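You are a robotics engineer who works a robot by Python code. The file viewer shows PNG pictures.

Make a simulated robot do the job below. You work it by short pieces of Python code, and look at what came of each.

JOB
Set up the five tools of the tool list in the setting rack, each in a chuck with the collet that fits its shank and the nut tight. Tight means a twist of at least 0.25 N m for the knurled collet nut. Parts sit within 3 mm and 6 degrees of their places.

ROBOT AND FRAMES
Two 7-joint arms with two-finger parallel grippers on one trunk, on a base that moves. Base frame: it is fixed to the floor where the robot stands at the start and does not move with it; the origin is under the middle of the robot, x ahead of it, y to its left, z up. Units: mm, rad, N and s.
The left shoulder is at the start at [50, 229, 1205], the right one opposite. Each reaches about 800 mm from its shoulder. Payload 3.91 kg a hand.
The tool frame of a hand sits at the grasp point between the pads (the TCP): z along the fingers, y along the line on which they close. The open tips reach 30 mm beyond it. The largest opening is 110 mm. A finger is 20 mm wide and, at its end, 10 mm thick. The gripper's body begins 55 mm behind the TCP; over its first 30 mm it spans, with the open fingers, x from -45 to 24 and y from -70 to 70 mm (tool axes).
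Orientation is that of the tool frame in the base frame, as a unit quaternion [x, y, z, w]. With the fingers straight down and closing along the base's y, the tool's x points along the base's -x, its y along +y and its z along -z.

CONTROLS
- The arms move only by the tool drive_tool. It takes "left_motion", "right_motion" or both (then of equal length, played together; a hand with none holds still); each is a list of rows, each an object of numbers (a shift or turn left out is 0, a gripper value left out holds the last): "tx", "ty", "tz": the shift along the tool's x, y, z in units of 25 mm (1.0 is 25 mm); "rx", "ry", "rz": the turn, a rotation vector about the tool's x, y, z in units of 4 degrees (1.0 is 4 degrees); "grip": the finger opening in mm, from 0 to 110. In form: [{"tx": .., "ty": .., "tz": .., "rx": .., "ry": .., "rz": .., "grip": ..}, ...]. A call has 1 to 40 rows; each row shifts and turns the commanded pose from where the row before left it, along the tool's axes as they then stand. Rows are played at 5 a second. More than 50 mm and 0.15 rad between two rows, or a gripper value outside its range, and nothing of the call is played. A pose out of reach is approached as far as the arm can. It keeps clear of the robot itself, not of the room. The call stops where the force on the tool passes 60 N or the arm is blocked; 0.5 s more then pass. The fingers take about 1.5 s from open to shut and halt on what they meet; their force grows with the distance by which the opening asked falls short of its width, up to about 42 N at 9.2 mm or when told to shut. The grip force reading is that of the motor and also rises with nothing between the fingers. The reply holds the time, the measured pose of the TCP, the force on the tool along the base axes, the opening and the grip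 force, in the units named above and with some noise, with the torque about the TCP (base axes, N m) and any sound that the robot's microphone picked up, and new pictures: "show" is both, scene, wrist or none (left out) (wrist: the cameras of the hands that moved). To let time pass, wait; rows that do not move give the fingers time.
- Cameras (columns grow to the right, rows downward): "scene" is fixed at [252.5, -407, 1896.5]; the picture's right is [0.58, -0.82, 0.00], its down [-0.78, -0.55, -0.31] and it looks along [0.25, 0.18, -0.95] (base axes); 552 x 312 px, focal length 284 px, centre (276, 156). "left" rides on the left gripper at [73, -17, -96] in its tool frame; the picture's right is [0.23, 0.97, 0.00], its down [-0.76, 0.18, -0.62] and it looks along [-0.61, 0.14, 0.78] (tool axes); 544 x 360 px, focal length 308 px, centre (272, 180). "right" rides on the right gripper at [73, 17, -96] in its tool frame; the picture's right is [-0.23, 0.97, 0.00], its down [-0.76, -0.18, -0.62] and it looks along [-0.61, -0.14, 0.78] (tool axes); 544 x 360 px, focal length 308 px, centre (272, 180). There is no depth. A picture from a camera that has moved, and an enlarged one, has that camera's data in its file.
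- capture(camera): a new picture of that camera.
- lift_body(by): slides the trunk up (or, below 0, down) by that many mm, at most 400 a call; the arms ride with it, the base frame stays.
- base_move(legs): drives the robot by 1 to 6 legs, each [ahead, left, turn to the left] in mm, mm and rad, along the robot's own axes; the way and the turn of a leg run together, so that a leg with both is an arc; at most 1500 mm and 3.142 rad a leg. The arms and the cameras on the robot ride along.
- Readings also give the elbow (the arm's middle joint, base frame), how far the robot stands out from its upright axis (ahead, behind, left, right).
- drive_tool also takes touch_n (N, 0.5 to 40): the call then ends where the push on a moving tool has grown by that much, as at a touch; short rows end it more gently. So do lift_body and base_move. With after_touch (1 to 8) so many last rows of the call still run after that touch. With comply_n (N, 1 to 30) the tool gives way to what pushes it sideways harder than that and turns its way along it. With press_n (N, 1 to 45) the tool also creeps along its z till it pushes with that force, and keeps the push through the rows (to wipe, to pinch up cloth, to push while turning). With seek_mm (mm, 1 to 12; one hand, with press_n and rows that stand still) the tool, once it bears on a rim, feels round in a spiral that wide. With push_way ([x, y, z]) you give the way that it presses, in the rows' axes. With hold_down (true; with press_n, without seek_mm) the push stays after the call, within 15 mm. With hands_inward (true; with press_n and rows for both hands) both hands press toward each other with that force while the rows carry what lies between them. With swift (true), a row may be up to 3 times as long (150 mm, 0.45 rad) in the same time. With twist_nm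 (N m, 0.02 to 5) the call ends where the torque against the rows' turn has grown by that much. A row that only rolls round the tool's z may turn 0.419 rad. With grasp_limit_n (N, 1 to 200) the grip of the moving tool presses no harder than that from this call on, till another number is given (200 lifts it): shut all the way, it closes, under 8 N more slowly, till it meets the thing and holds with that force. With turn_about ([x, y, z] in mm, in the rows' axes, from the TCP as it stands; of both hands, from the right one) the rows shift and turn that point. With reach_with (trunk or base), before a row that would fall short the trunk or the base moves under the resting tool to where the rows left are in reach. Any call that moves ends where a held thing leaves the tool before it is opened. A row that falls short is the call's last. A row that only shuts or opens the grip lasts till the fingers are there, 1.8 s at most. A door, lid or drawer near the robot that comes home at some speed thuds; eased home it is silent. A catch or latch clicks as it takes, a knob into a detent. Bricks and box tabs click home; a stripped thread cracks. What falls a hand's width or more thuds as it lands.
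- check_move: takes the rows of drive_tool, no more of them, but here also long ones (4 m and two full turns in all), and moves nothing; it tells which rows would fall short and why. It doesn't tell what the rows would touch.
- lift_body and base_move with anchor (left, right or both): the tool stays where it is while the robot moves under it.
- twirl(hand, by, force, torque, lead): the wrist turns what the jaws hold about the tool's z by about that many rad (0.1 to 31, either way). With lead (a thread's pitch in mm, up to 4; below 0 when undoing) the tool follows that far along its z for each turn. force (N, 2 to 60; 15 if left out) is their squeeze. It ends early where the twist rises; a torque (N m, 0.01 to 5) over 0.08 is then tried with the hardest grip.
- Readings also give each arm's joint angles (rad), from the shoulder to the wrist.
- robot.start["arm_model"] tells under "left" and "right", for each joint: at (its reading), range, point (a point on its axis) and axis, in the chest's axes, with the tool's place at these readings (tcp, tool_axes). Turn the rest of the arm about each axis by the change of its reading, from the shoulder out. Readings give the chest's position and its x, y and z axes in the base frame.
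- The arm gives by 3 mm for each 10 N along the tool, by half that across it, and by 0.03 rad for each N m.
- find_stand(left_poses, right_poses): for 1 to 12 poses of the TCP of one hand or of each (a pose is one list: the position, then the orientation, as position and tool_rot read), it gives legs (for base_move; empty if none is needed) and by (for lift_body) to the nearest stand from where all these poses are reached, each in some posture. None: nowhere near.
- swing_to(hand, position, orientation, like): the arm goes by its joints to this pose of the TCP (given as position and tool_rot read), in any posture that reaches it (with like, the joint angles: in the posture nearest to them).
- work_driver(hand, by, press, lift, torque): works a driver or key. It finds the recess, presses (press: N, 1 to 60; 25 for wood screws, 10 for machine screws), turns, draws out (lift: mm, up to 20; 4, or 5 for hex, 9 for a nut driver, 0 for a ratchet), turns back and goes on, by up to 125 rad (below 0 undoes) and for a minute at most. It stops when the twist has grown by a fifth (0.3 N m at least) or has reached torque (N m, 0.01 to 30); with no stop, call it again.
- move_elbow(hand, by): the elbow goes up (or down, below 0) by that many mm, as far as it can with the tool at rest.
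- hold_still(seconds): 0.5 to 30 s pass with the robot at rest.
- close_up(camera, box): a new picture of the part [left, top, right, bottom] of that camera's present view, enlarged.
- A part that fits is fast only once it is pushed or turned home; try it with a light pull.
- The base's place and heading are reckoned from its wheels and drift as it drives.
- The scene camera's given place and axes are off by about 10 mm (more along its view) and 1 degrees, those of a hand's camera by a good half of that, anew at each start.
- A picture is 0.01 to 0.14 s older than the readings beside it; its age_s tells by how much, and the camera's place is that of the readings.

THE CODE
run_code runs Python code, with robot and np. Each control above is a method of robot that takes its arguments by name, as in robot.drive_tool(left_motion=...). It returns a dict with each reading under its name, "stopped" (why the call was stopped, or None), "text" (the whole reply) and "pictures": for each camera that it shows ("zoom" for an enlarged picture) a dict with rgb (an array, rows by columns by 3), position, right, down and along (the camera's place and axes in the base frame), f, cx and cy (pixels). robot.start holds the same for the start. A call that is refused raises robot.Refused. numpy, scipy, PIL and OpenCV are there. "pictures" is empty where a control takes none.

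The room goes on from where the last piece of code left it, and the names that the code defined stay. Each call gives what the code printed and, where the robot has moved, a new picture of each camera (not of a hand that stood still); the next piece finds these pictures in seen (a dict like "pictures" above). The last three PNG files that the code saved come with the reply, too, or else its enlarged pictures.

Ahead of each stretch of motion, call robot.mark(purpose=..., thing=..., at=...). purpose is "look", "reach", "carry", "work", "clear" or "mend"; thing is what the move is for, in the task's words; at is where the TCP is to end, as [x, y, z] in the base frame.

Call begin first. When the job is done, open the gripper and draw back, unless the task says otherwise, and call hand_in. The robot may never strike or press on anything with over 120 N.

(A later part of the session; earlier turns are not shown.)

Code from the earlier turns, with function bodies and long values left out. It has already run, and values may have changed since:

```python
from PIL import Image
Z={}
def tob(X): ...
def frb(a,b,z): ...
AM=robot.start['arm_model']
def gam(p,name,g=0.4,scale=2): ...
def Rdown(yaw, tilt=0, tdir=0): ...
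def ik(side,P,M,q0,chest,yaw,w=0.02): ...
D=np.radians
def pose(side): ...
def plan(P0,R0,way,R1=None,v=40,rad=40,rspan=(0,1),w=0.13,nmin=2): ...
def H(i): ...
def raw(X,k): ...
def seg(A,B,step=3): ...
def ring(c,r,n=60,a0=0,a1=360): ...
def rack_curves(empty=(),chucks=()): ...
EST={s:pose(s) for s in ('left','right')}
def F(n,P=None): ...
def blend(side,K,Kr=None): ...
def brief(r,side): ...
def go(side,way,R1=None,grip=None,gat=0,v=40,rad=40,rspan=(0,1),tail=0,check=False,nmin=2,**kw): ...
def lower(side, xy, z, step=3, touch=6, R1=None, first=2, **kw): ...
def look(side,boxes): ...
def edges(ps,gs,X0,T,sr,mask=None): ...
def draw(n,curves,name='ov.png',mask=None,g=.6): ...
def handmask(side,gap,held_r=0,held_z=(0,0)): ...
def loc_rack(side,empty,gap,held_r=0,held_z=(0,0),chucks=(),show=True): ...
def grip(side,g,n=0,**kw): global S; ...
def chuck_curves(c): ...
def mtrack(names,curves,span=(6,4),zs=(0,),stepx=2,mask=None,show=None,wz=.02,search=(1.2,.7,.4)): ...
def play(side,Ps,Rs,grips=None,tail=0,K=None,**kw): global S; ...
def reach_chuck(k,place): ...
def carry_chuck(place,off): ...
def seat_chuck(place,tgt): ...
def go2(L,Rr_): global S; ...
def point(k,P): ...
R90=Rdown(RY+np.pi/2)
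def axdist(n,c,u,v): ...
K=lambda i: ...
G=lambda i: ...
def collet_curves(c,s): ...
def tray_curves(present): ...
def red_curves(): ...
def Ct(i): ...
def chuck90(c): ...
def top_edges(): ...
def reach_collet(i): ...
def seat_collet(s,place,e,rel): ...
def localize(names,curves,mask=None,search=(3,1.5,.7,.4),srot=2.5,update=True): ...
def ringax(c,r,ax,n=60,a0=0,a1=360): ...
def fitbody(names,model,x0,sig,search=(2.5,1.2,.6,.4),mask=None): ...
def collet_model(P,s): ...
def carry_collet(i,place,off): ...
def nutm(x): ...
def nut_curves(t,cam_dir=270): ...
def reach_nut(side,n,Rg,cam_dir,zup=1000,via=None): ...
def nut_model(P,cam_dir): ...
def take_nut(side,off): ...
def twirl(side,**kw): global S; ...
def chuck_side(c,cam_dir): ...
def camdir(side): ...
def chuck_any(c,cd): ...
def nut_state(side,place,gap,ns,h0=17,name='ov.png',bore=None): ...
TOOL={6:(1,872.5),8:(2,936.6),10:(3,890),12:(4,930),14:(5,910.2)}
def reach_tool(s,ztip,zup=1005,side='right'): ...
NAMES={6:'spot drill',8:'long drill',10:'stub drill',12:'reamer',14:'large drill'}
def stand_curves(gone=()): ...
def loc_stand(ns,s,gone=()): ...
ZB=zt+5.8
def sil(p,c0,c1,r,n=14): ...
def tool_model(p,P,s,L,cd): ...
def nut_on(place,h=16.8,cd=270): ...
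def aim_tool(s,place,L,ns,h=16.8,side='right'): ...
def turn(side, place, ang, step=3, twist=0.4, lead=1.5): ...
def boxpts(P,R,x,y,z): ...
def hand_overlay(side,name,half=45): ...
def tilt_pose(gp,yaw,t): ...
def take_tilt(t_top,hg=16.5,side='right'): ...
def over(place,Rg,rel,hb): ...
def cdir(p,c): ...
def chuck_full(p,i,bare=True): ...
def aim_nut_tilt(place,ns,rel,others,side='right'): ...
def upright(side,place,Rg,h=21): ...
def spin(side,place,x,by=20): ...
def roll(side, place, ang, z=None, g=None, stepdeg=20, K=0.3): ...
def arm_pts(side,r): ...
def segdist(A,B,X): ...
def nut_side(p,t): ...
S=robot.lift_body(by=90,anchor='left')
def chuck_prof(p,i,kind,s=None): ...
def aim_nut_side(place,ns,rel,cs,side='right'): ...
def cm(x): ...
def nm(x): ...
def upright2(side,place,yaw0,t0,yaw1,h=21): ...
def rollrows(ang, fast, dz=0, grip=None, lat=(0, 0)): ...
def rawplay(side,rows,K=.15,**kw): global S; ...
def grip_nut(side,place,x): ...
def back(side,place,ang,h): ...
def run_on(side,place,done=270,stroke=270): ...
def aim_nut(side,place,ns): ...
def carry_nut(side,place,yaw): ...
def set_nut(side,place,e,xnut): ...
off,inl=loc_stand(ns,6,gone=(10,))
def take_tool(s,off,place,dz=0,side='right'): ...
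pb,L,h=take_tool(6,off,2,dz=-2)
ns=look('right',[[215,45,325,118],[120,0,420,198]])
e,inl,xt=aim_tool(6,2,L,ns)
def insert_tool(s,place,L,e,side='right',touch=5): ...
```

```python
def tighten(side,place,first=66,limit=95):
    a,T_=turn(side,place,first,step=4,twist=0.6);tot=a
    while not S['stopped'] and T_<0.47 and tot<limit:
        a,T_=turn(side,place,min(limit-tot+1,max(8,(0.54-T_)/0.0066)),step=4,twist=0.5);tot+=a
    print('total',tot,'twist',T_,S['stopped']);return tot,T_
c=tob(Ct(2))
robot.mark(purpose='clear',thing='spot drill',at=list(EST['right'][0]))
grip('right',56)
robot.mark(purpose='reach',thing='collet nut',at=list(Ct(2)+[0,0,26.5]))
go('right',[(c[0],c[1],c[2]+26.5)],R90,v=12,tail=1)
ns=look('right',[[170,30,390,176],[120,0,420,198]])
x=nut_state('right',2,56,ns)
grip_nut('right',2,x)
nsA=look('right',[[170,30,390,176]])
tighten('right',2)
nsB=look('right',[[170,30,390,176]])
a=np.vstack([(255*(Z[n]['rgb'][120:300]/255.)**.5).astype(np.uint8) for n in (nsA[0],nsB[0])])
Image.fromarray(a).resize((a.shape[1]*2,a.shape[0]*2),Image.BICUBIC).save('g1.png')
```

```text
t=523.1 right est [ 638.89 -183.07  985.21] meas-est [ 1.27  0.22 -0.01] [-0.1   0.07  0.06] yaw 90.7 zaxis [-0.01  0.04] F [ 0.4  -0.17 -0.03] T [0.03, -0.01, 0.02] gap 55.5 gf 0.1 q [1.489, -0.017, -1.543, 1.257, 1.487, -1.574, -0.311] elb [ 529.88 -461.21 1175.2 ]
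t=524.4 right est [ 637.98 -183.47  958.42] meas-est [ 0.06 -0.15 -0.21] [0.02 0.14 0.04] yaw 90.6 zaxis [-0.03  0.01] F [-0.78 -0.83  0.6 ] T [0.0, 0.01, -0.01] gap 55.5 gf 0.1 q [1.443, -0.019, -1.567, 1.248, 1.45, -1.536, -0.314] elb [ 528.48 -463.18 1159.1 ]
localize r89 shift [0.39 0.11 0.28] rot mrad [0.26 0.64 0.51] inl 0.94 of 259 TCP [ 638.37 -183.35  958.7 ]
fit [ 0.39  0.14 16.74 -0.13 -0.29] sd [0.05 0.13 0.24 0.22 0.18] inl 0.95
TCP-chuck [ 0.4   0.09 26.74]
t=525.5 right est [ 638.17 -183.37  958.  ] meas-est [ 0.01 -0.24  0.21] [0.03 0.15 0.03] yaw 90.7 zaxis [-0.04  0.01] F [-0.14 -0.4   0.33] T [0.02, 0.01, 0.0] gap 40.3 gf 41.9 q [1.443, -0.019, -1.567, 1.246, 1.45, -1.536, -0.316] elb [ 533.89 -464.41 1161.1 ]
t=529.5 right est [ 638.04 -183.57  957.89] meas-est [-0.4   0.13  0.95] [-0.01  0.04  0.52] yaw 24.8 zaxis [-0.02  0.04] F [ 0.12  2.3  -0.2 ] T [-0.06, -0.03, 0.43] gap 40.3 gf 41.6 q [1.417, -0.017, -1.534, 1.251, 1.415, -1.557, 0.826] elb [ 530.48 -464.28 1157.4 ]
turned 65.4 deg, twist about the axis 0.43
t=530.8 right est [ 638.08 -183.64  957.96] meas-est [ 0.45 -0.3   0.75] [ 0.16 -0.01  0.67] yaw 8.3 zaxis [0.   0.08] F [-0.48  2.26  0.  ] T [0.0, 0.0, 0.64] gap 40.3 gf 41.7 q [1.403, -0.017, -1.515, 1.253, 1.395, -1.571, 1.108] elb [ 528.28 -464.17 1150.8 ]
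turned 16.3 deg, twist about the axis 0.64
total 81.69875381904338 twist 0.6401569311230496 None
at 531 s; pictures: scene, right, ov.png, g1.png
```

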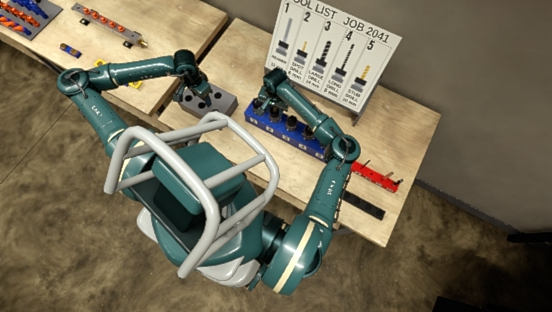

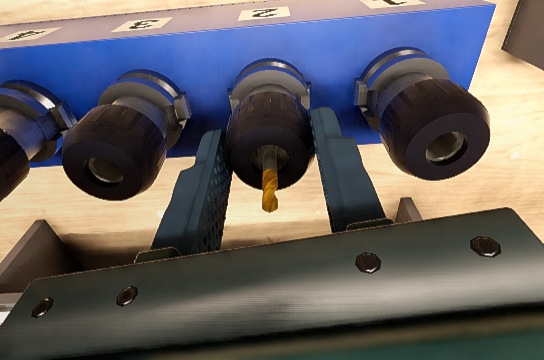

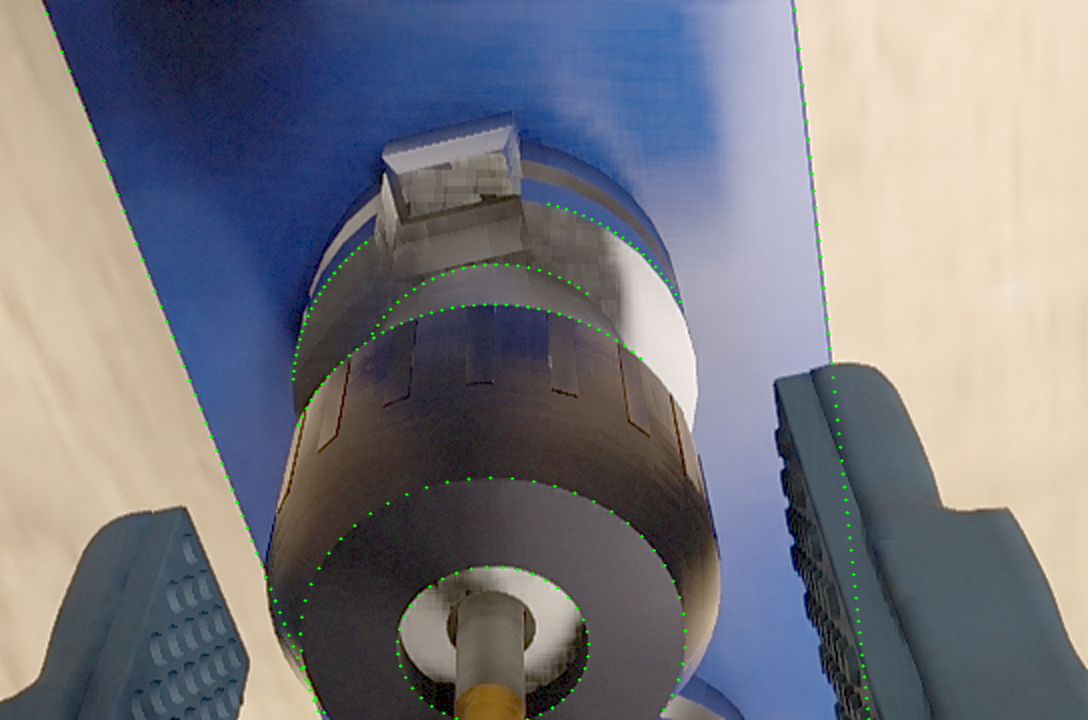

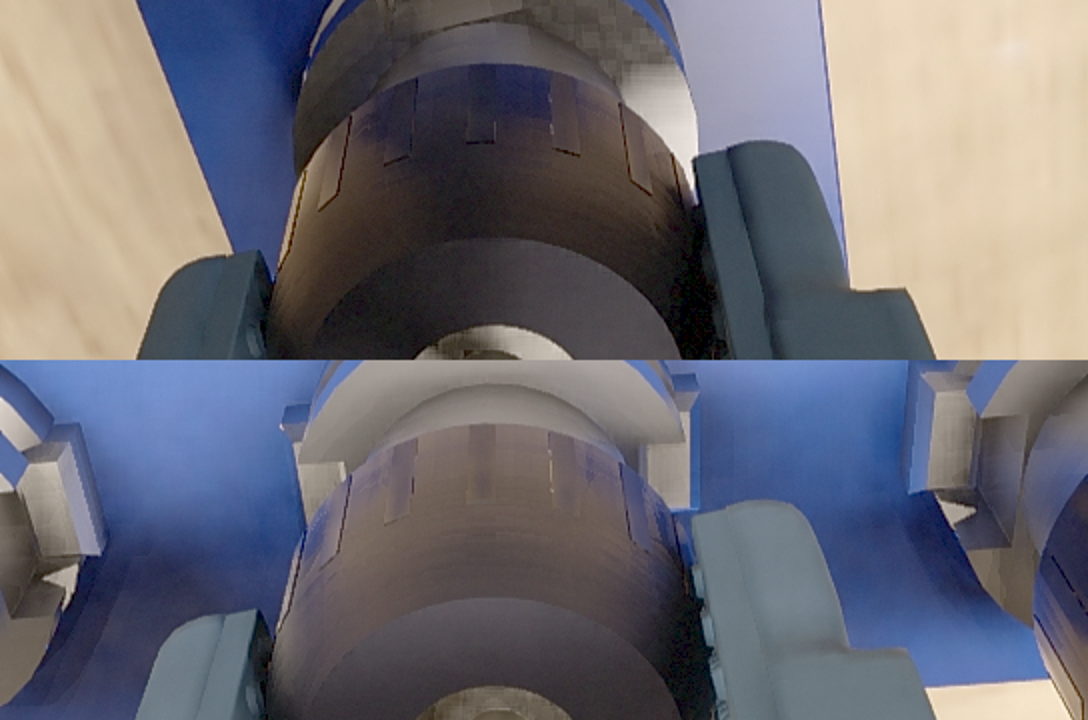

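```python
pb=tob(EST['right'][0])
robot.mark(purpose='clear',thing='collet nut',at=list(frb(pb[0],pb[1],1040)))
grip('right',56)
i=2;g=tob(G(2))
robot.mark(purpose='reach',thing='long drill',at=list(frb(g[0],g[1],903)))
go('right',[(pb[0],pb[1],1042),(g[0],g[1],1042),(g[0],g[1],903)],R90,grip=32,gat=.2,v=38,rad=[22,50],rspan=(.1,.7),tail=1)
ns=look('right',[[180,30,380,192],[130,0,430,198]])
off,inl=loc_stand(ns,8,gone=(10,6))
gam(Z[ns[1]],'g1.png',.6)
```

```text
t=531.6 right est [ 638.08 -183.64  957.96] meas-est [-0.17 -1.06 -0.01] [ 0.02  0.04 -0.53] yaw 8.3 zaxis [0.   0.08] F [-0.21  0.58  0.22] T [0.02, 0.01, 0.01] gap 56.5 gf 0.1 q [1.403, -0.016, -1.513, 1.253, 1.393, -1.573, 1.127] elb [ 528.28 -464.17 1150.8 ]
t=536.3 right est [ 639.82 -573.85  903.56] meas-est [-1.46  0.26  0.46] [ 0.05 -0.05 -0.39] yaw 90.4 zaxis [0.03 0.03] F [-0.69  0.17  0.  ] T [0.02, 0.02, 0.0] gap 32.3 gf 0.2 q [1.236, 1.018, -1.461, 1.682, 1.377, -1.415, -0.899] elb [ 395.87 -742.27 1143.6 ]
localize r92 shift [-2.49 -0.92  0.81] rot mrad [ 0.63 -0.37 -4.74] inl 0.94 of 602 TCP [ 637.33 -574.78  904.38]
hole-TCP [  4.27   0.6  -70.45]
at 536 s; pictures: scene, right, grasp.png, g1.png
```

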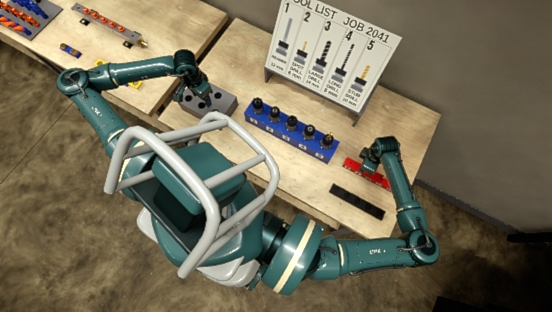

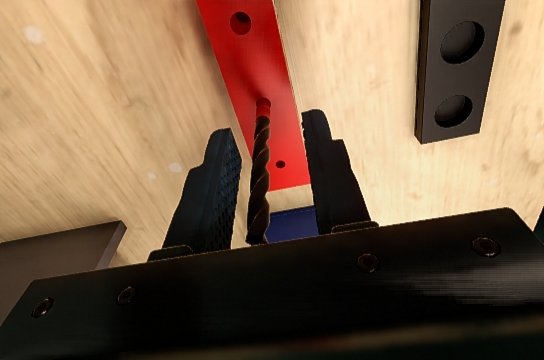

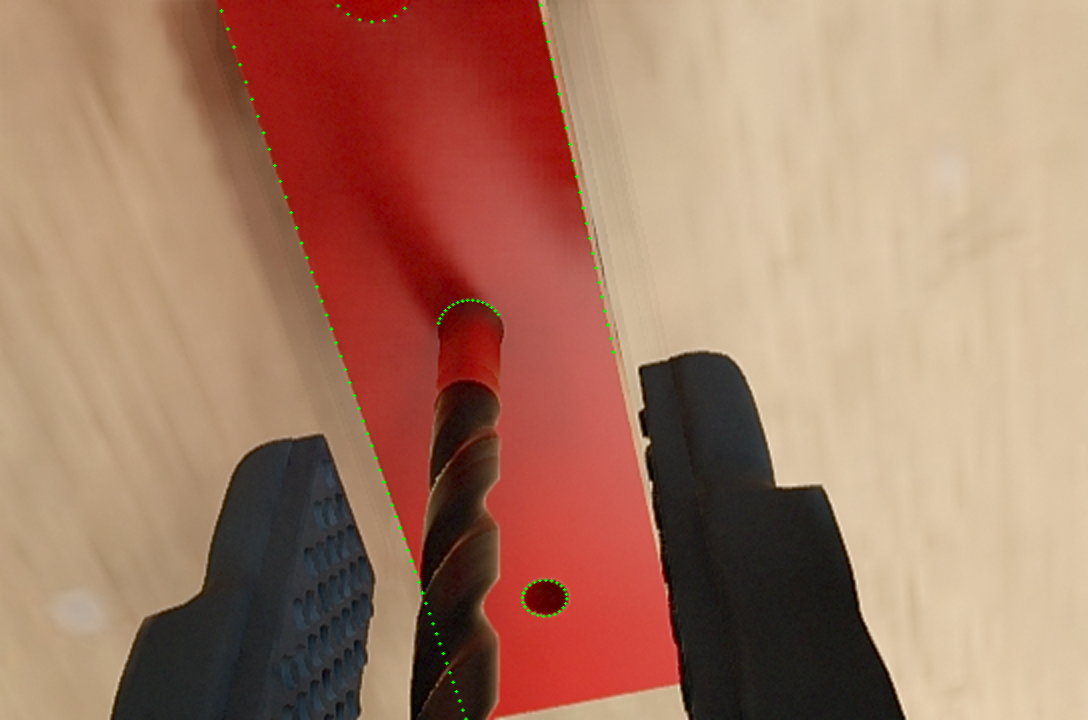

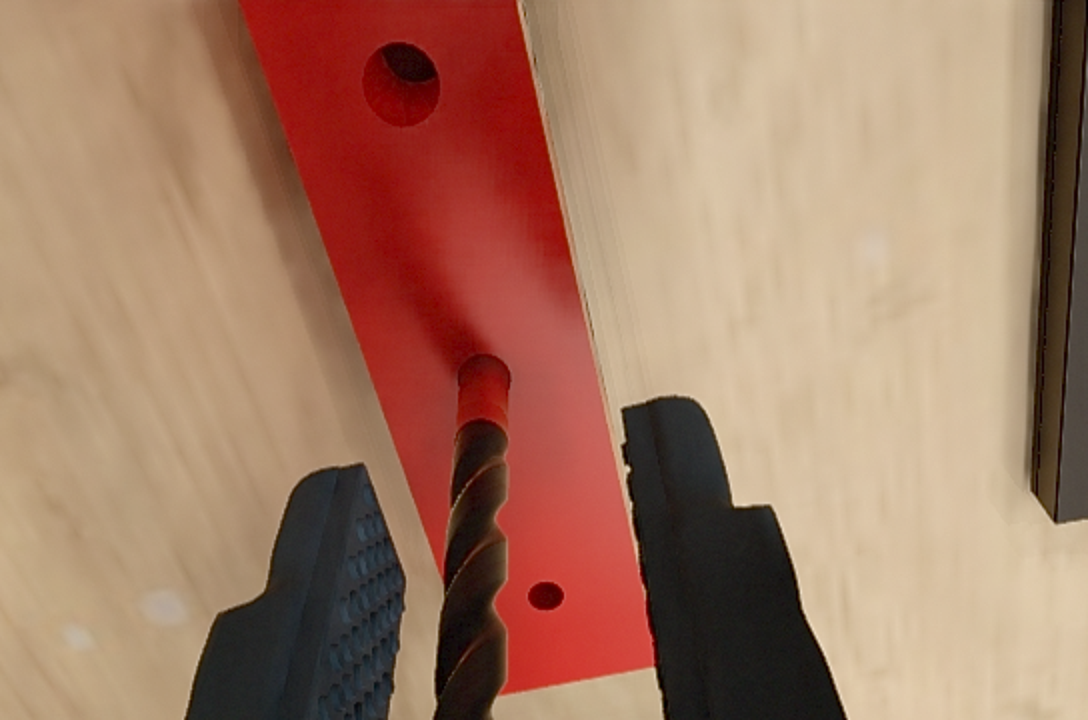

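```python
P,R=EST['right'];play('right',[P+frb(off[0],off[1],0)],[R90],[20],K=0,tail=1)
ns=look('right',[[180,30,380,192],[130,0,430,198]])
off,inl=loc_stand(ns,8,gone=(10,6))
pb,L,h=take_tool(8,off,4)
go('right',[(pb[0],pb[1],1010+L),(h[0],h[1],1010+L),(h[0],h[1],958+L)],R90,v=38,rad=[60,35],tail=1)
ns=look('right',[[215,35,325,108],[120,0,420,198]])
e,inl,xt=aim_tool(8,4,L,ns)
```

```text
t=536.9 right est [ 641.6  -574.17  904.38] meas-est [ 0.44  0.39 -1.32] [0.04 0.06 0.07] yaw 90.6 zaxis [-0.01  0.01] F [ 0.07 -0.31 -0.7 ] T [0.0, 0.02, -0.02] gap 20.3 gf 0.2 q [1.236, 1.005, -1.459, 1.662, 1.379, -1.417, -0.922] elb [ 400.58 -743.43 1144.4 ]
localize r93 shift [ 0.46 -0.52 -0.43] rot mrad [ 0.51  0.46 -0.22] inl 0.97 of 587 TCP [ 642.06 -574.69  903.95]
hole-TCP [ -0.46   0.52 -70.02]
t=538.5 right est [ 641.6  -574.17  903.95] meas-est [ 0.8   0.51 -1.39] [-0.05  0.02 -0.01] yaw 90.6 zaxis [-0.04  0.03] F [0.07 0.07 0.04] T [-0.01, 0.0, 0.02] gap 7.0 gf 42.2 q [1.236, 1.005, -1.459, 1.665, 1.377, -1.417, -0.918] elb [ 400.58 -743.43 1144.4 ]
t=541.9 right est [ 639.63 -332.37 1054.93] meas-est [ 0.04  0.85 -0.53] [-0.08  0.09  0.08] yaw 90.7 zaxis [-0.07 -0.05] F [ 0.05 -0.51  0.5 ] T [0.02, -0.02, 0.0] gap 7.0 gf 42.3 q [1.585, 0.433, -1.464, 1.628, 1.592, -1.686, -0.384] elb [ 513.82 -602.72 1208.3 ]
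track [-0.46 -0.07  0.6 ] sd [0.03 0.05 0.13] inl 0.97 of 106
localize r94 shift [ 0.17  0.33 -0.85] rot mrad [-0.79  0.67  0.32] inl 0.98 of 384 TCP [ 640.25 -331.96 1053.48]
track [0.35 0.14 0.  ] sd [0.03 0.04 0.02] inl 1.00 of 49
fit [-0.3  -0.37  0.68  0.12  0.  ] sd [0.06 0.17 0.47 0.2  0.64] inl 1.00
shank->bore [-0.03 -0.94]
at 542 s; pictures: scene, right, grasp.png, ov.png
```

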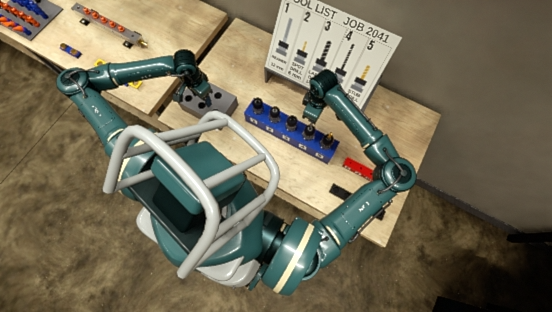

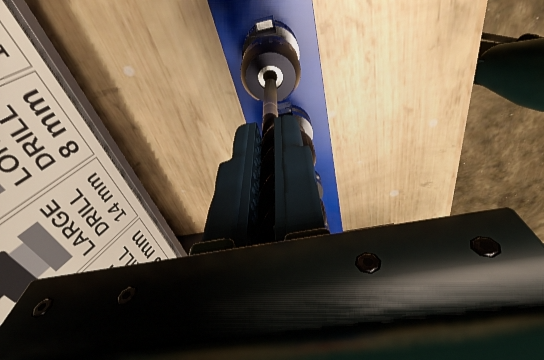

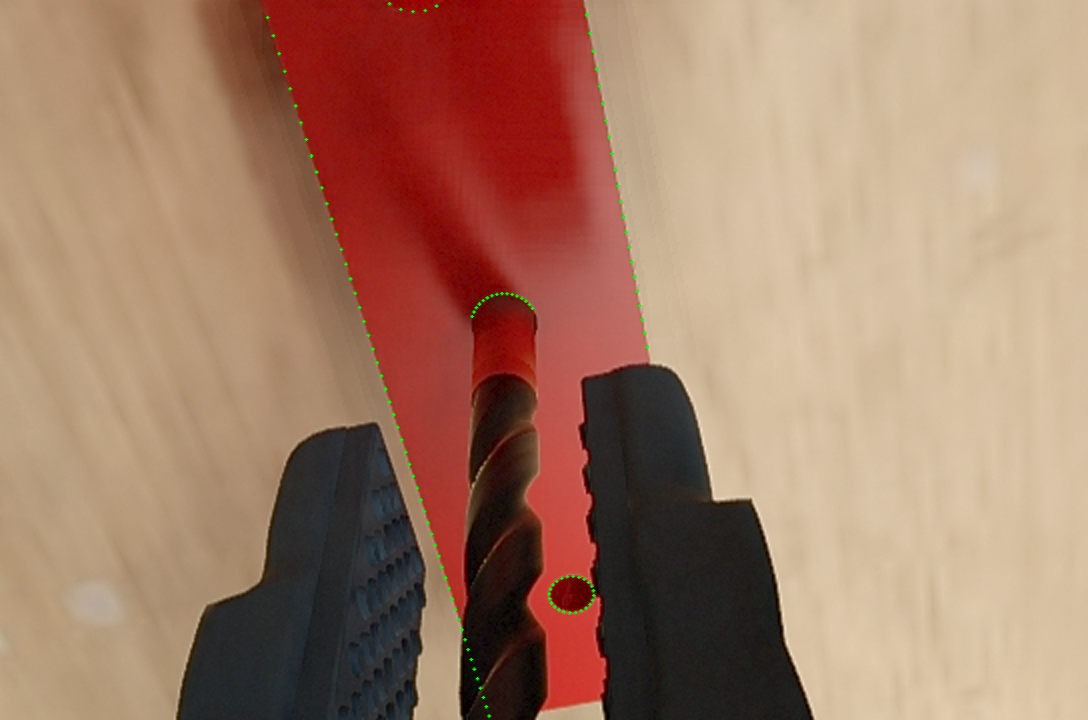

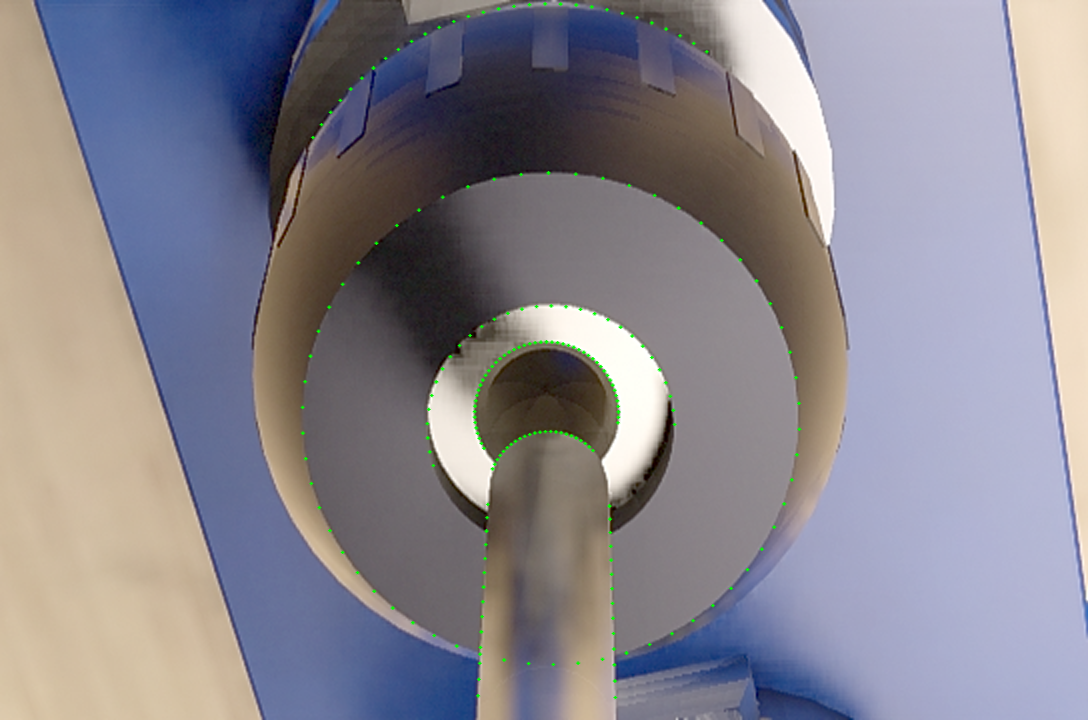

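```python
print(L,e,tob(EST['right'][0]),tob(pose('right')[0]))
```

```text
97.57372888089412 [-0.03 -0.94] [ 640.25 -331.96 1053.48] [ 639.67 -331.53 1054.4 ]
at 542 s; pictures: none, as the robot has not moved
```

```python
dep=insert_tool(8,4,L,e)
```

```text
t=546.0 right est [ 639.76 -333.1  1005.04] meas-est [0. 0. 0.] [0. 0. 0.] yaw 90.7 zaxis [-0.14 -0.1 ] F [ 0.14  0.39 -0.2 ] T [0.04, 0.03, 0.03] gap 7.0 gf 42.1 q [1.499, 0.442, -1.504, 1.639, 1.51, -1.613, -0.389] elb [ 513.58 -600.99 1189.3 ]
   >> stopped in row 18 (right hand): the force on the tool changed by as much as was asked; the commanded pose now lies on the row's line, as far along as the tool got
localize r95 shift [ 0.22 -0.04  0.18] rot mrad [-0.17  0.13 -0.55] inl 0.99 of 370 TCP [ 640.45 -332.94 1005.22]
tool bottom below chuck top 24.30907716887441
at 546 s; pictures: scene, right, g1.png
```

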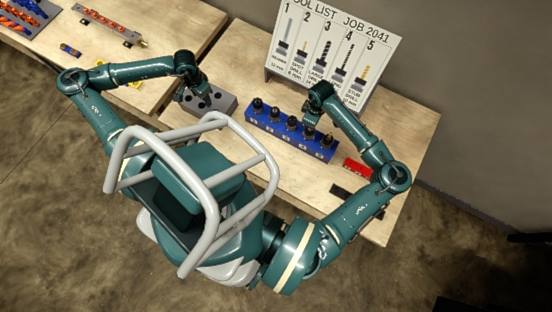

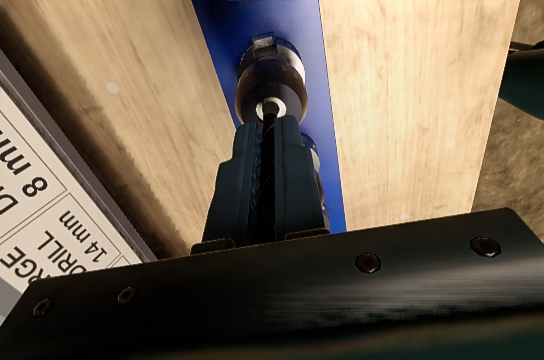

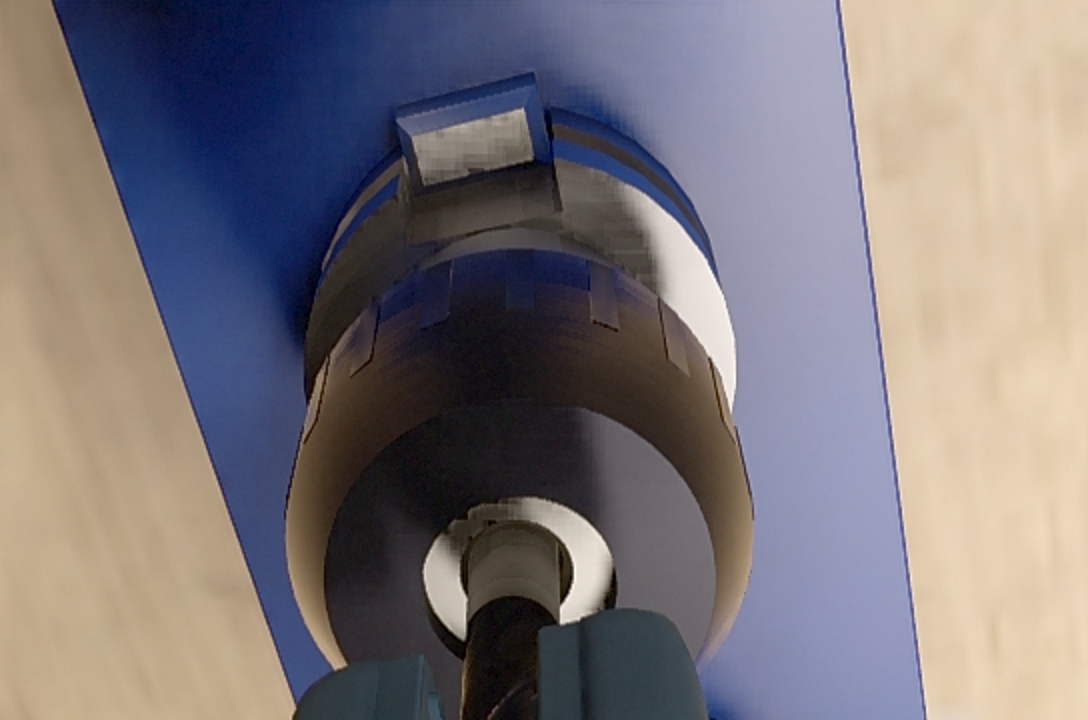

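```python
print(R90, TOOL)
P,R=tilt_pose(Ct(4)+[0,0,8],40,45);print(tob(P),R)
```

```text
[[ 0.11 -0.99  0.  ]
 [-0.99 -0.11  0.  ]
 [ 0.    0.   -1.  ]] {6: (1, 872.5), 8: (2, 936.6), 10: (3, 890), 12: (4, 930), 14: (5, 910.2)}
[ 628.74 -342.5   954.1 ] [[-0.5  -0.71  0.5 ]
 [-0.5   0.7   0.5 ]
 [-0.71 -0.   -0.71]]
at 546 s; pictures: none, as the robot has not moved
```

```python
TOPS={2:(6,975),5:(10,993),4:(8,1039)}
def cylpts(c,r,z0,z1,dz=3,n=16):
    t=np.linspace(0,2*np.pi,n,endpoint=False)
    return np.array([[c[0]+r*np.cos(u),c[1]+r*np.sin(u),z] for z in np.r_[np.arange(z0,z1,dz),z1] for u in t])
def obstacles(skipnut=None):
    ob={}
    for i in range(1,6):
        c=Ct(i)
        if i!=skipnut: ob['nut%d'%i]=np.vstack([cylpts(c,22,880,939,5,24),cylpts(c,17,939,949,5,24)])
        if i in TOPS: ob['tool%d'%i]=cylpts(c,TOPS[i][0]/2,949,TOPS[i][1])
    ob['list']=np.array([frb(800+0.0*(z-800),b,z) for b in np.arange(-476,-40,10) for z in np.arange(800,1150,10)])
    ob['block']=np.array([frb(a,b,876) for b in np.arange(1,200,10) for a in np.arange(505,646,10)])
    return ob
def hboxes(side,g):
    cy=17 if side=='right' else -17
    B={'body':([-45,-70,-85],[24,70,-55]),'back':([-50,-70,-220],[45,70,-85]),'cam':([24,cy-22,-130],[92,cy+22,-78])}
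    for s_ in (1,-1):
        y=sorted([s_*g/2,s_*(g/2+10)]);B['tip%d'%s_]=([-10,y[0],8],[10,y[1],30])
        y=sorted([s_*g/2,s_*(g/2+22)]);B['fin%d'%s_]=([-12,y[0],-55],[12,y[1],8])
    return B
def clear(side,P,R,g,ob):
    best=(1e9,None,None)
    for on,X in ob.items():
        Y=(X-P)@R
        for bn,(lo,hi) in hboxes(side,g).items():
            d=np.linalg.norm(np.maximum(0,np.maximum(np.array(lo)-Y,Y-np.array(hi))),axis=1).min()
            if d<best[0]: best=(round(float(d),1),on,bn)
    return best
ob=obstacles(4)
for t in (35,40,45,50):
    print(t,[(y,)+clear('right',*tilt_pose(Ct(4)+[0,0,8],y,t),44,ob) for y in (50,40,30,20,0,-20,-30,-40,-50,-60)])
print(S.keys())
```

```text
35 [(50, 0.0, 'tool5', 'body'), (40, 1.4, 'tool5', 'body'), (30, 2.2, 'tool4', 'body'), (20, 2.2, 'tool4', 'body'), (0, 2.2, 'tool4', 'body'), (-20, 2.2, 'tool4', 'body'), (-30, 2.2, 'tool4', 'body'), (-40, 2.2, 'tool4', 'body'), (-50, 2.2, 'tool4', 'body'), (-60, 2.2, 'tool4', 'body')]
40 [(50, 0.0, 'tool5', 'body'), (40, 0.6, 'tool5', 'body'), (30, 7.5, 'tool5', 'body'), (20, 6.9, 'nut5', 'fin-1'), (0, 9.8, 'tool4', 'body'), (-20, 6.7, 'nut3', 'fin1'), (-30, 7.9, 'nut3', 'fin1'), (-40, 9.6, 'nut3', 'fin1'), (-50, 9.8, 'tool4', 'body'), (-60, 9.8, 'tool4', 'body')]
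45 [(50, 0.0, 'tool5', 'body'), (40, 0.3, 'tool5', 'body'), (30, 6.4, 'nut5', 'fin-1'), (20, 6.2, 'nut5', 'fin-1'), (0, 12.3, 'nut3', 'fin1'), (-20, 6.0, 'nut3', 'fin1'), (-30, 6.2, 'nut3', 'fin1'), (-40, 7.2, 'nut3', 'fin1'), (-50, 11.0, 'nut3', 'fin1'), (-60, 13.8, 'nut2', 'cam')]
50 [(50, 0.0, 'tool5', 'body'), (40, 0.6, 'tool5', 'body'), (30, 5.4, 'nut5', 'fin-1'), (20, 5.5, 'nut5', 'fin-1'), (0, 12.0, 'nut3', 'fin1'), (-20, 5.3, 'nut3', 'fin1'), (-30, 5.2, 'nut3', 'fin1'), (-40, 4.5, 'nut3', 'fin1'), (-50, 7.8, 'nut3', 'fin1'), (-60, 10.7, 'tool2', 'back')]
dict_keys(['stopped', 'text', 'clock', 'left_position', 'left_tool_rot', 'left_force', 'left_ft_torque', 'left_finger_gap', 'left_gripper_force', 'left_joint angles', 'left_elbow', 'right_position', 'right_tool_rot', 'right_force', 'right_ft_torque', 'right_finger_gap', 'right_gripper_force', 'right_joint angles', 'right_elbow', "right joints allow a turn about the tool's z of", 'trunk travel left (down, up)', 'robot x, y, heading', 'stands out', 'chest position', 'chest axes', 'stops so far', 'stopped in row 18 (right hand)', 'pictures'])
at 546 s; pictures: none, as the robot has not moved
```

```python
print(S['robot x, y, heading'],S['chest position'],S['left_joint angles'],S['right_joint angles'])
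def seq_ik(side,poses,q=None):
    q=np.array(S[side+'_joint angles']) if q is None else q
    A=np.array(S['chest axes']);yaw=np.arctan2(A[0][1],A[0][0]);out=[]
    for P,R in poses:
        q,er=ik(side,P,R,q,np.array(S['chest position']),yaw);out.append((q,er))
    return out
for side in ('right','left'):
    print(side,np.array(AM[side]['range']).T)
    for (q,er),y in zip(seq_ik(side,[tilt_pose(Ct(4)+[0,0,8],y,45) for y in (8,-10,-25,-40,-58)]),(8,-10,-25,-40,-58)): print(y,q,round(er,2))
for t in (42,45,48):
  for g in (43,52):
    print(t,g,[(y,)+clear('left',*tilt_pose(Ct(4)+[0,0,8],y,t),g,ob) for y in (15,10,5,0,-25,-55,-60,-65,-70)])
```

```text
[197.4, -241.2, 0.099] [198.3, -242.2, 1203.9] [1.468, 1.349, -1.496, 2.178, -1.609, 1.562, -2.489] [1.499, 0.442, -1.504, 1.639, 1.51, -1.613, -0.389]
right [[-1.15 -0.4  -2.57  0.03 -2.86 -2.01 -3.  ]
 [ 2.97  2.57  2.57  2.51  2.86  2.01  3.  ]]
8 [ 0.85  0.58 -1.24  2.16  0.27 -1.53  1.2 ] 0.0
-10 [ 0.83  0.41 -1.24  2.07  0.15 -1.82  1.4 ] 0.0
-25 [ 0.99  0.31 -1.38  1.96  0.26 -1.99  1.72] 0.0
-40 [ 1.32  0.22 -1.69  1.81  0.69 -1.99  2.22] 0.0
-58 [ 1.45  0.09 -1.8   1.6   0.99 -1.99  2.51] 0.0
left [[-1.15 -0.4  -2.57  0.03 -2.86 -2.01 -3.  ]
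 [ 2.97  2.57  2.57  2.51  2.86  2.01  3.  ]]
8 [ 1.27 -0.01 -1.67  1.69 -2.64  1.74 -1.32] 0.0
-10 [ 1.31  0.13 -1.71  1.83 -2.65  1.5  -1.51] 0.0
-25 [ 1.35  0.25 -1.74  1.9  -2.63  1.25 -1.7 ] 0.0
-40 [ 1.4   0.35 -1.78  1.92 -2.55  0.98 -1.93] 0.0
-58 [ 1.52  0.41 -1.88  1.86 -2.3   0.62 -2.31] 0.0
42 43 [(15, 7.5, 'nut5', 'fin-1'), (10, 9.4, 'nut5', 'fin-1'), (5, 11.2, 'nut5', 'fin-1'), (0, 12.8, 'tool4', 'body'), (-25, 6.9, 'nut3', 'fin1'), (-55, 12.8, 'tool4', 'body'), (-60, 12.9, 'tool4', 'body'), (-65, 12.8, 'tool4', 'body'), (-70, 12.8, 'tool4', 'body')]
42 52 [(15, 3.3, 'nut5', 'fin-1'), (10, 5.1, 'nut5', 'fin-1'), (5, 7.2, 'nut5', 'fin-1'), (0, 9.5, 'nut3', 'fin1'), (-25, 3.8, 'nut3', 'fin1'), (-55, 12.8, 'tool4', 'body'), (-60, 12.9, 'tool4', 'body'), (-65, 12.8, 'tool4', 'body'), (-70, 12.8, 'tool4', 'body')]
45 43 [(15, 7.3, 'nut5', 'fin-1'), (10, 9.3, 'nut5', 'fin-1'), (5, 11.1, 'nut5', 'fin-1'), (0, 12.8, 'nut3', 'fin1'), (-25, 6.6, 'nut3', 'fin1'), (-55, 13.4, 'nut3', 'fin1'), (-60, 15.8, 'nut3', 'fin1'), (-65, 17.3, 'tool4', 'body'), (-70, 17.2, 'tool4', 'body')]
45 52 [(15, 2.9, 'nut5', 'fin-1'), (10, 4.8, 'nut5', 'fin-1'), (5, 6.9, 'nut5', 'fin-1'), (0, 9.2, 'nut3', 'fin1'), (-25, 3.2, 'nut3', 'fin1'), (-55, 13.4, 'nut3', 'fin1'), (-60, 15.8, 'nut3', 'fin1'), (-65, 17.3, 'tool4', 'body'), (-70, 17.2, 'tool4', 'body')]
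48 43 [(15, 7.2, 'nut5', 'fin-1'), (10, 9.2, 'nut5', 'fin-1'), (5, 10.9, 'nut5', 'fin-1'), (0, 12.6, 'nut3', 'fin1'), (-25, 6.3, 'nut3', 'fin1'), (-55, 11.3, 'nut3', 'fin1'), (-60, 13.7, 'nut3', 'fin1'), (-65, 15.6, 'nut3', 'fin1'), (-70, 17.3, 'nut3', 'fin1')]
48 52 [(15, 2.8, 'nut5', 'fin-1'), (10, 4.7, 'nut5', 'fin-1'), (5, 6.7, 'nut5', 'fin-1'), (0, 9.0, 'nut3', 'fin1'), (-25, 2.5, 'nut3', 'fin1'), (-55, 11.3, 'nut3', 'fin1'), (-60, 13.7, 'nut3', 'fin1'), (-65, 15.6, 'nut3', 'fin1'), (-70, 17.3, 'nut3', 'fin1')]
at 546 s; pictures: none, as the robot has not moved
```

```python
Pg,Rg=tilt_pose(Ct(4)+[0,0,8],3,45);Ph=Pg-45*Rg[:,2];hb=tob(Ph);print(hb)
lb=tob(EST['left'][0]);print(lb)
wayL=[(hb[0]-45,hb[1]+70,hb[2]+32),(hb[0]-30,hb[1],hb[2]+30),tuple(hb)]
Ps,Rs,u=plan(*EST['left'],[frb(*w) for w in wayL],Rg,38,35,(0,.8))
ob=obstacles();print([clear('left',p,r,52,ob) for p,r in zip(Ps,Rs)])
g5=tob(G(5));pb=tob(EST['right'][0])
wayR=[(pb[0],pb[1],1075),(g5[0],g5[1],1010),(g5[0],g5[1],906)]
Ps,Rs,u=plan(*EST['right'],[frb(*w) for w in wayR],R90,38,[30,30],(0,1))
print([clear('right',p,r,36,ob) for p,r in zip(Ps,Rs)])
go('left',wayL,Rg,v=38,rad=35,rspan=(0,.8),check=True)
```

```text
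[ 593.68 -335.81  985.92]
[ 529.37   59.35 1004.13]
[(98.2, 'block', 'tip-1'), (98.6, 'block', 'tip-1'), (100.1, 'nut1', 'tip-1'), (82.4, 'nut1', 'tip-1'), (74.6, 'nut1', 'tip-1'), (71.5, 'nut1', 'tip1'), (69.8, 'nut1', 'tip1'), (71.2, 'tool2', 'tip1'), (67.9, 'tool2', 'tip1'), (65.1, 'tool4', 'tip-1'), (49.2, 'tool4', 'tip-1'), (39.5, 'tool4', 'tip-1'), (30.5, 'tool4', 'tip-1'), (24.6, 'nut4', 'tip1')]
[(13.1, 'tool4', 'fin1'), (13.1, 'tool4', 'fin1'), (13.2, 'tool4', 'tip1'), (35.0, 'tool4', 'tip1'), (40.0, 'tool5', 'tip1'), (44.7, 'tool5', 'tip1'), (70.0, 'tool5', 'tip1'), (88.7, 'list', 'back'), (93.9, 'list', 'back'), (110.9, 'list', 'back'), (135.6, 'list', 'back'), (164.5, 'list', 'back'), (193.9, 'list', 'back'), (202.3, 'list', 'back'), (202.3, 'list', 'back'), (202.3, 'list', 'back'), (202.3, 'list', 'back')]
14 every row is in reach
at 546 s; pictures: scene
```

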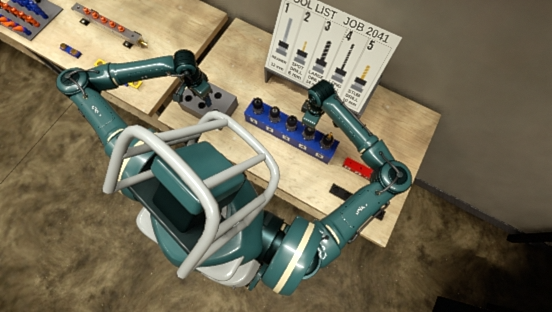

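```python
pb=tob(EST['right'][0])
robot.mark(purpose='clear',thing='long drill',at=list(frb(pb[0],pb[1],1075)))
grip('right',36)
robot.mark(purpose='reach',thing='collet nut and large drill',at=list(Ph))
go2(dict(way=wayL,R1=Rg,grip=52,gat=.1,v=38,rad=35,rspan=(0,.8),delay=3),dict(way=wayR,R1=R90,v=38,rad=[30,30]))
nsL=look('left',[[170,20,400,172],[100,0,460,238]])
nsR=look('right',[[180,30,380,192],[130,0,430,198]])
def cs_side(p,place): return top_edges()+chuck_prof(p,place,'nut')
draw(nsL[1],cs_side(F(nsL[1]),4),'l.png',g=.6)
draw(nsR[0],stand_curves((10,6,8)),'r.png',g=.6)
```

```text
t=546.8 right est [ 640.45 -332.94 1005.22] meas-est [-0.69 -0.29 -0.3 ] [-0.01  0.03  0.  ] yaw 90.7 zaxis [-0.12 -0.1 ] F [0.04 0.17 0.09] T [0.02, 0.03, 0.0] gap 36.0 gf 0.1 q [1.499, 0.442, -1.504, 1.639, 1.51, -1.613, -0.389] elb [ 513.58 -600.99 1189.3 ]
t=550.6 left est [ 594.21 -336.45  984.94] meas-est [ 0.44 -0.52 -0.8 ] [ 0.11 -0.05  0.01] yaw 3.0 zaxis [40.49  2.17] F [-0.27  0.33  0.6 ] T [0.0, -0.01, 0.01] gap 52.1 gf 0.1 q [1.592, -0.049, -1.878, 1.84, -2.353, 1.611, -1.096] elb [ 533.27  -65.48 1210.  ]
t=550.6 right est [ 642.49 -709.25  906.82] meas-est [-0.38 -0.09  0.67] [-0.05  0.01  0.07] yaw 90.7 zaxis [-0.01 -0.03] F [ 0.5  -0.05  1.1 ] T [0.02, -0.02, 0.0] gap 36.0 gf 0.0 q [1.262, 1.169, -1.503, 1.433, 1.48, -1.342, -1.312] elb [ 357.28 -769.26 1167.2 ]
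at 551 s; pictures: scene, right, left, l.png, r.png
```

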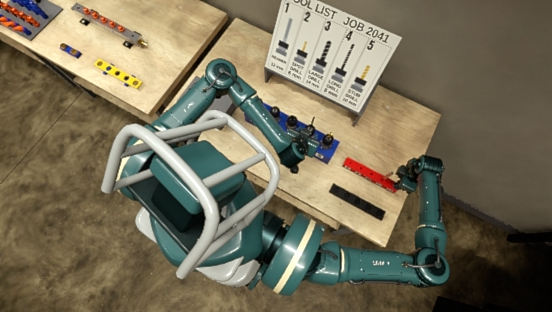

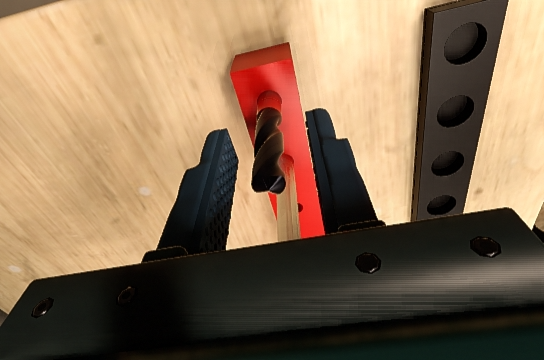

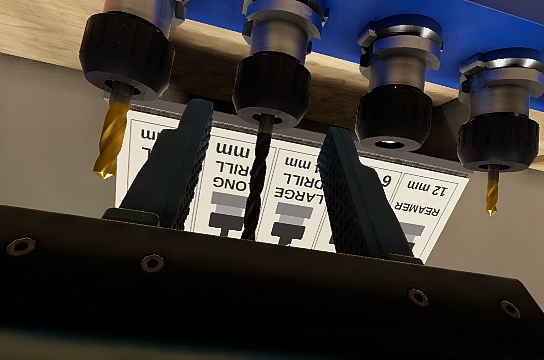

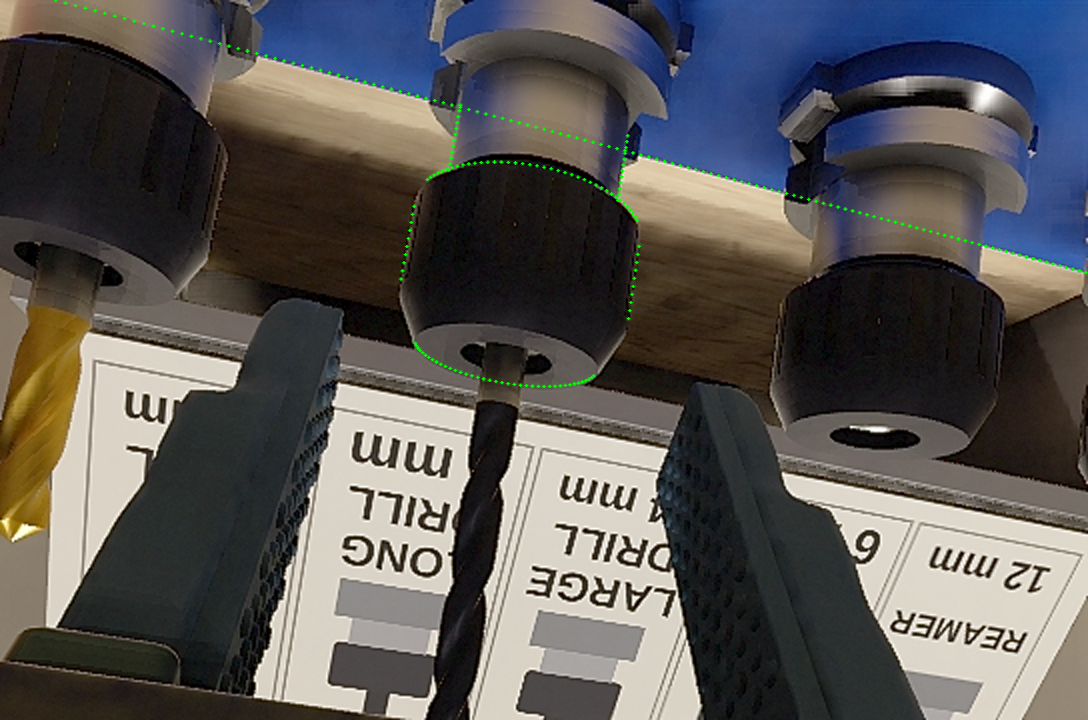

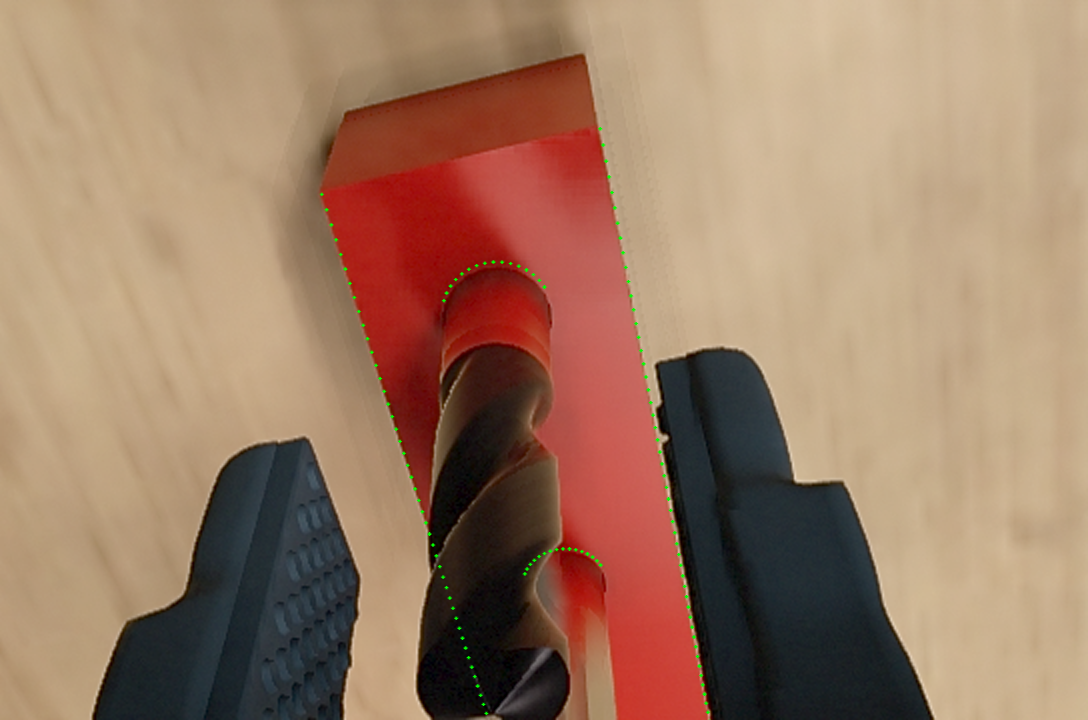

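```python
def side_fix(side,place,ns,others=()):
    p=F(ns[-1]);cs=[top_edges()[0]]+chuck_prof(p,place,'nut')
    for o in others: cs+=chuck_prof(p,o,'nut')
    mk=handmask(side,52)
    inl=localize(ns,cs,mk,search=(2,1,.6,.4),srot=1.5)
    draw(ns[-1],cs,'l.png',g=.6);return inl
def grip_tilted(side,place,yaw,t,dz=5):
    Pg,Rg=tilt_pose(Ct(place)+[0,0,dz],yaw,t)
    P,R=EST[side];Ps,Rs,u=plan(P,R,[Pg-25*Rg[:,2],Pg],Rg,14,10)
    ob=obstacles(place);print('clear',min(clear(side,p,r,52,ob) for p,r in zip(Ps,Rs)))
    robot.mark(purpose='reach',thing='collet nut',at=list(Pg))
    return play(side,Ps+[Pg],Rs+[Rg],[None]*len(Ps)+[0],K=0,tail=2)
inl=side_fix('left',4,nsL,(3,))
print([clear('left',*tilt_pose(Ct(4)+[0,0,5],y,45),43,obstacles(4)) for y in (3,-10,-20,-30,-45,-60,-70,-75)])
```

```text
localize l96 shift [ 0.21 -0.03 -0.61] rot mrad [ 1.26 -0.36 -0.03] inl 0.83 of 634 TCP [ 594.43 -336.48  984.33]
[(11.3, 'nut5', 'fin-1'), (8.5, 'nut3', 'fin1'), (5.5, 'nut3', 'fin1'), (5.5, 'nut3', 'fin1'), (6.8, 'nut3', 'fin1'), (13.7, 'nut3', 'fin1'), (17.2, 'tool4', 'body'), (12.5, 'nut2', 'cam')]
at 551 s; pictures: l.png
```

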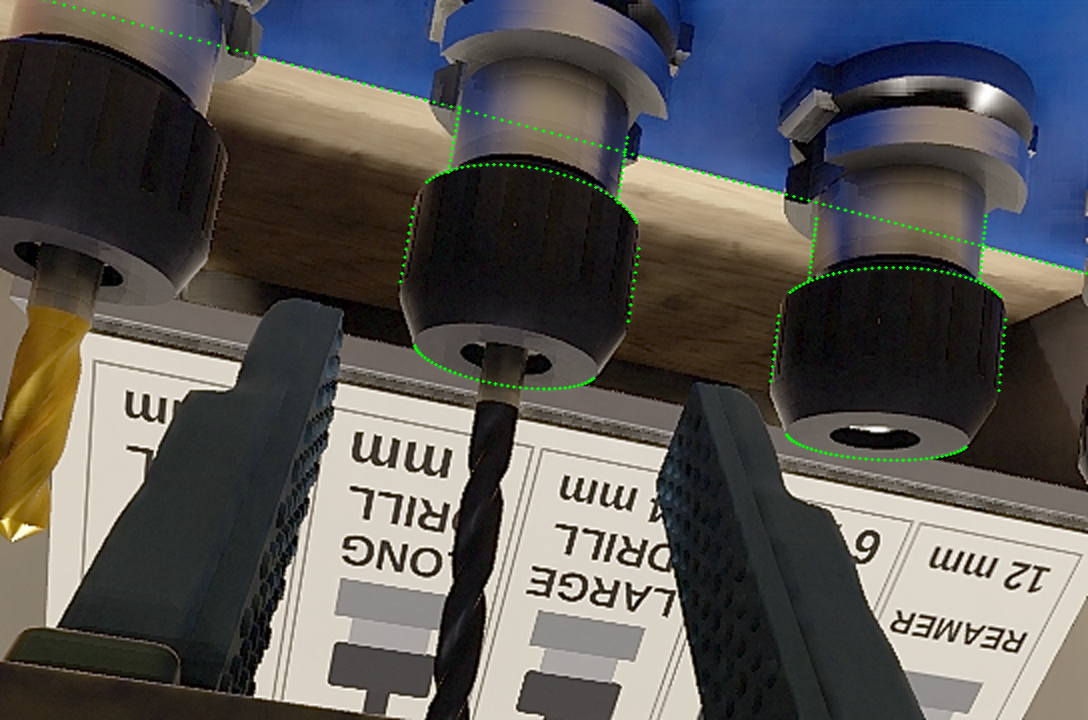

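```python
grip_tilted('left',4,3,45)
ns=look('left',[[100,0,460,238]]);gam(Z[ns[0]],'g1.png',.6)
```

```text
clear (7.0, 'nut5', 'fin-1')
t=553.2 left est [ 625.45 -334.15  951.1 ] meas-est [-1.82  1.18 -0.44] [ 0.18 -0.07 -0.2 ] yaw 3.0 zaxis [40.48  2.12] F [ 1.06 -2.1  -0.37] T [-0.04, 0.0, 0.0] gap 41.2 gf 42.1 q [1.545, -0.04, -1.943, 1.731, -2.414, 1.499, -1.131] elb [ 529.71  -62.82 1195.9 ]
at 553 s; pictures: scene, left, g1.png
```

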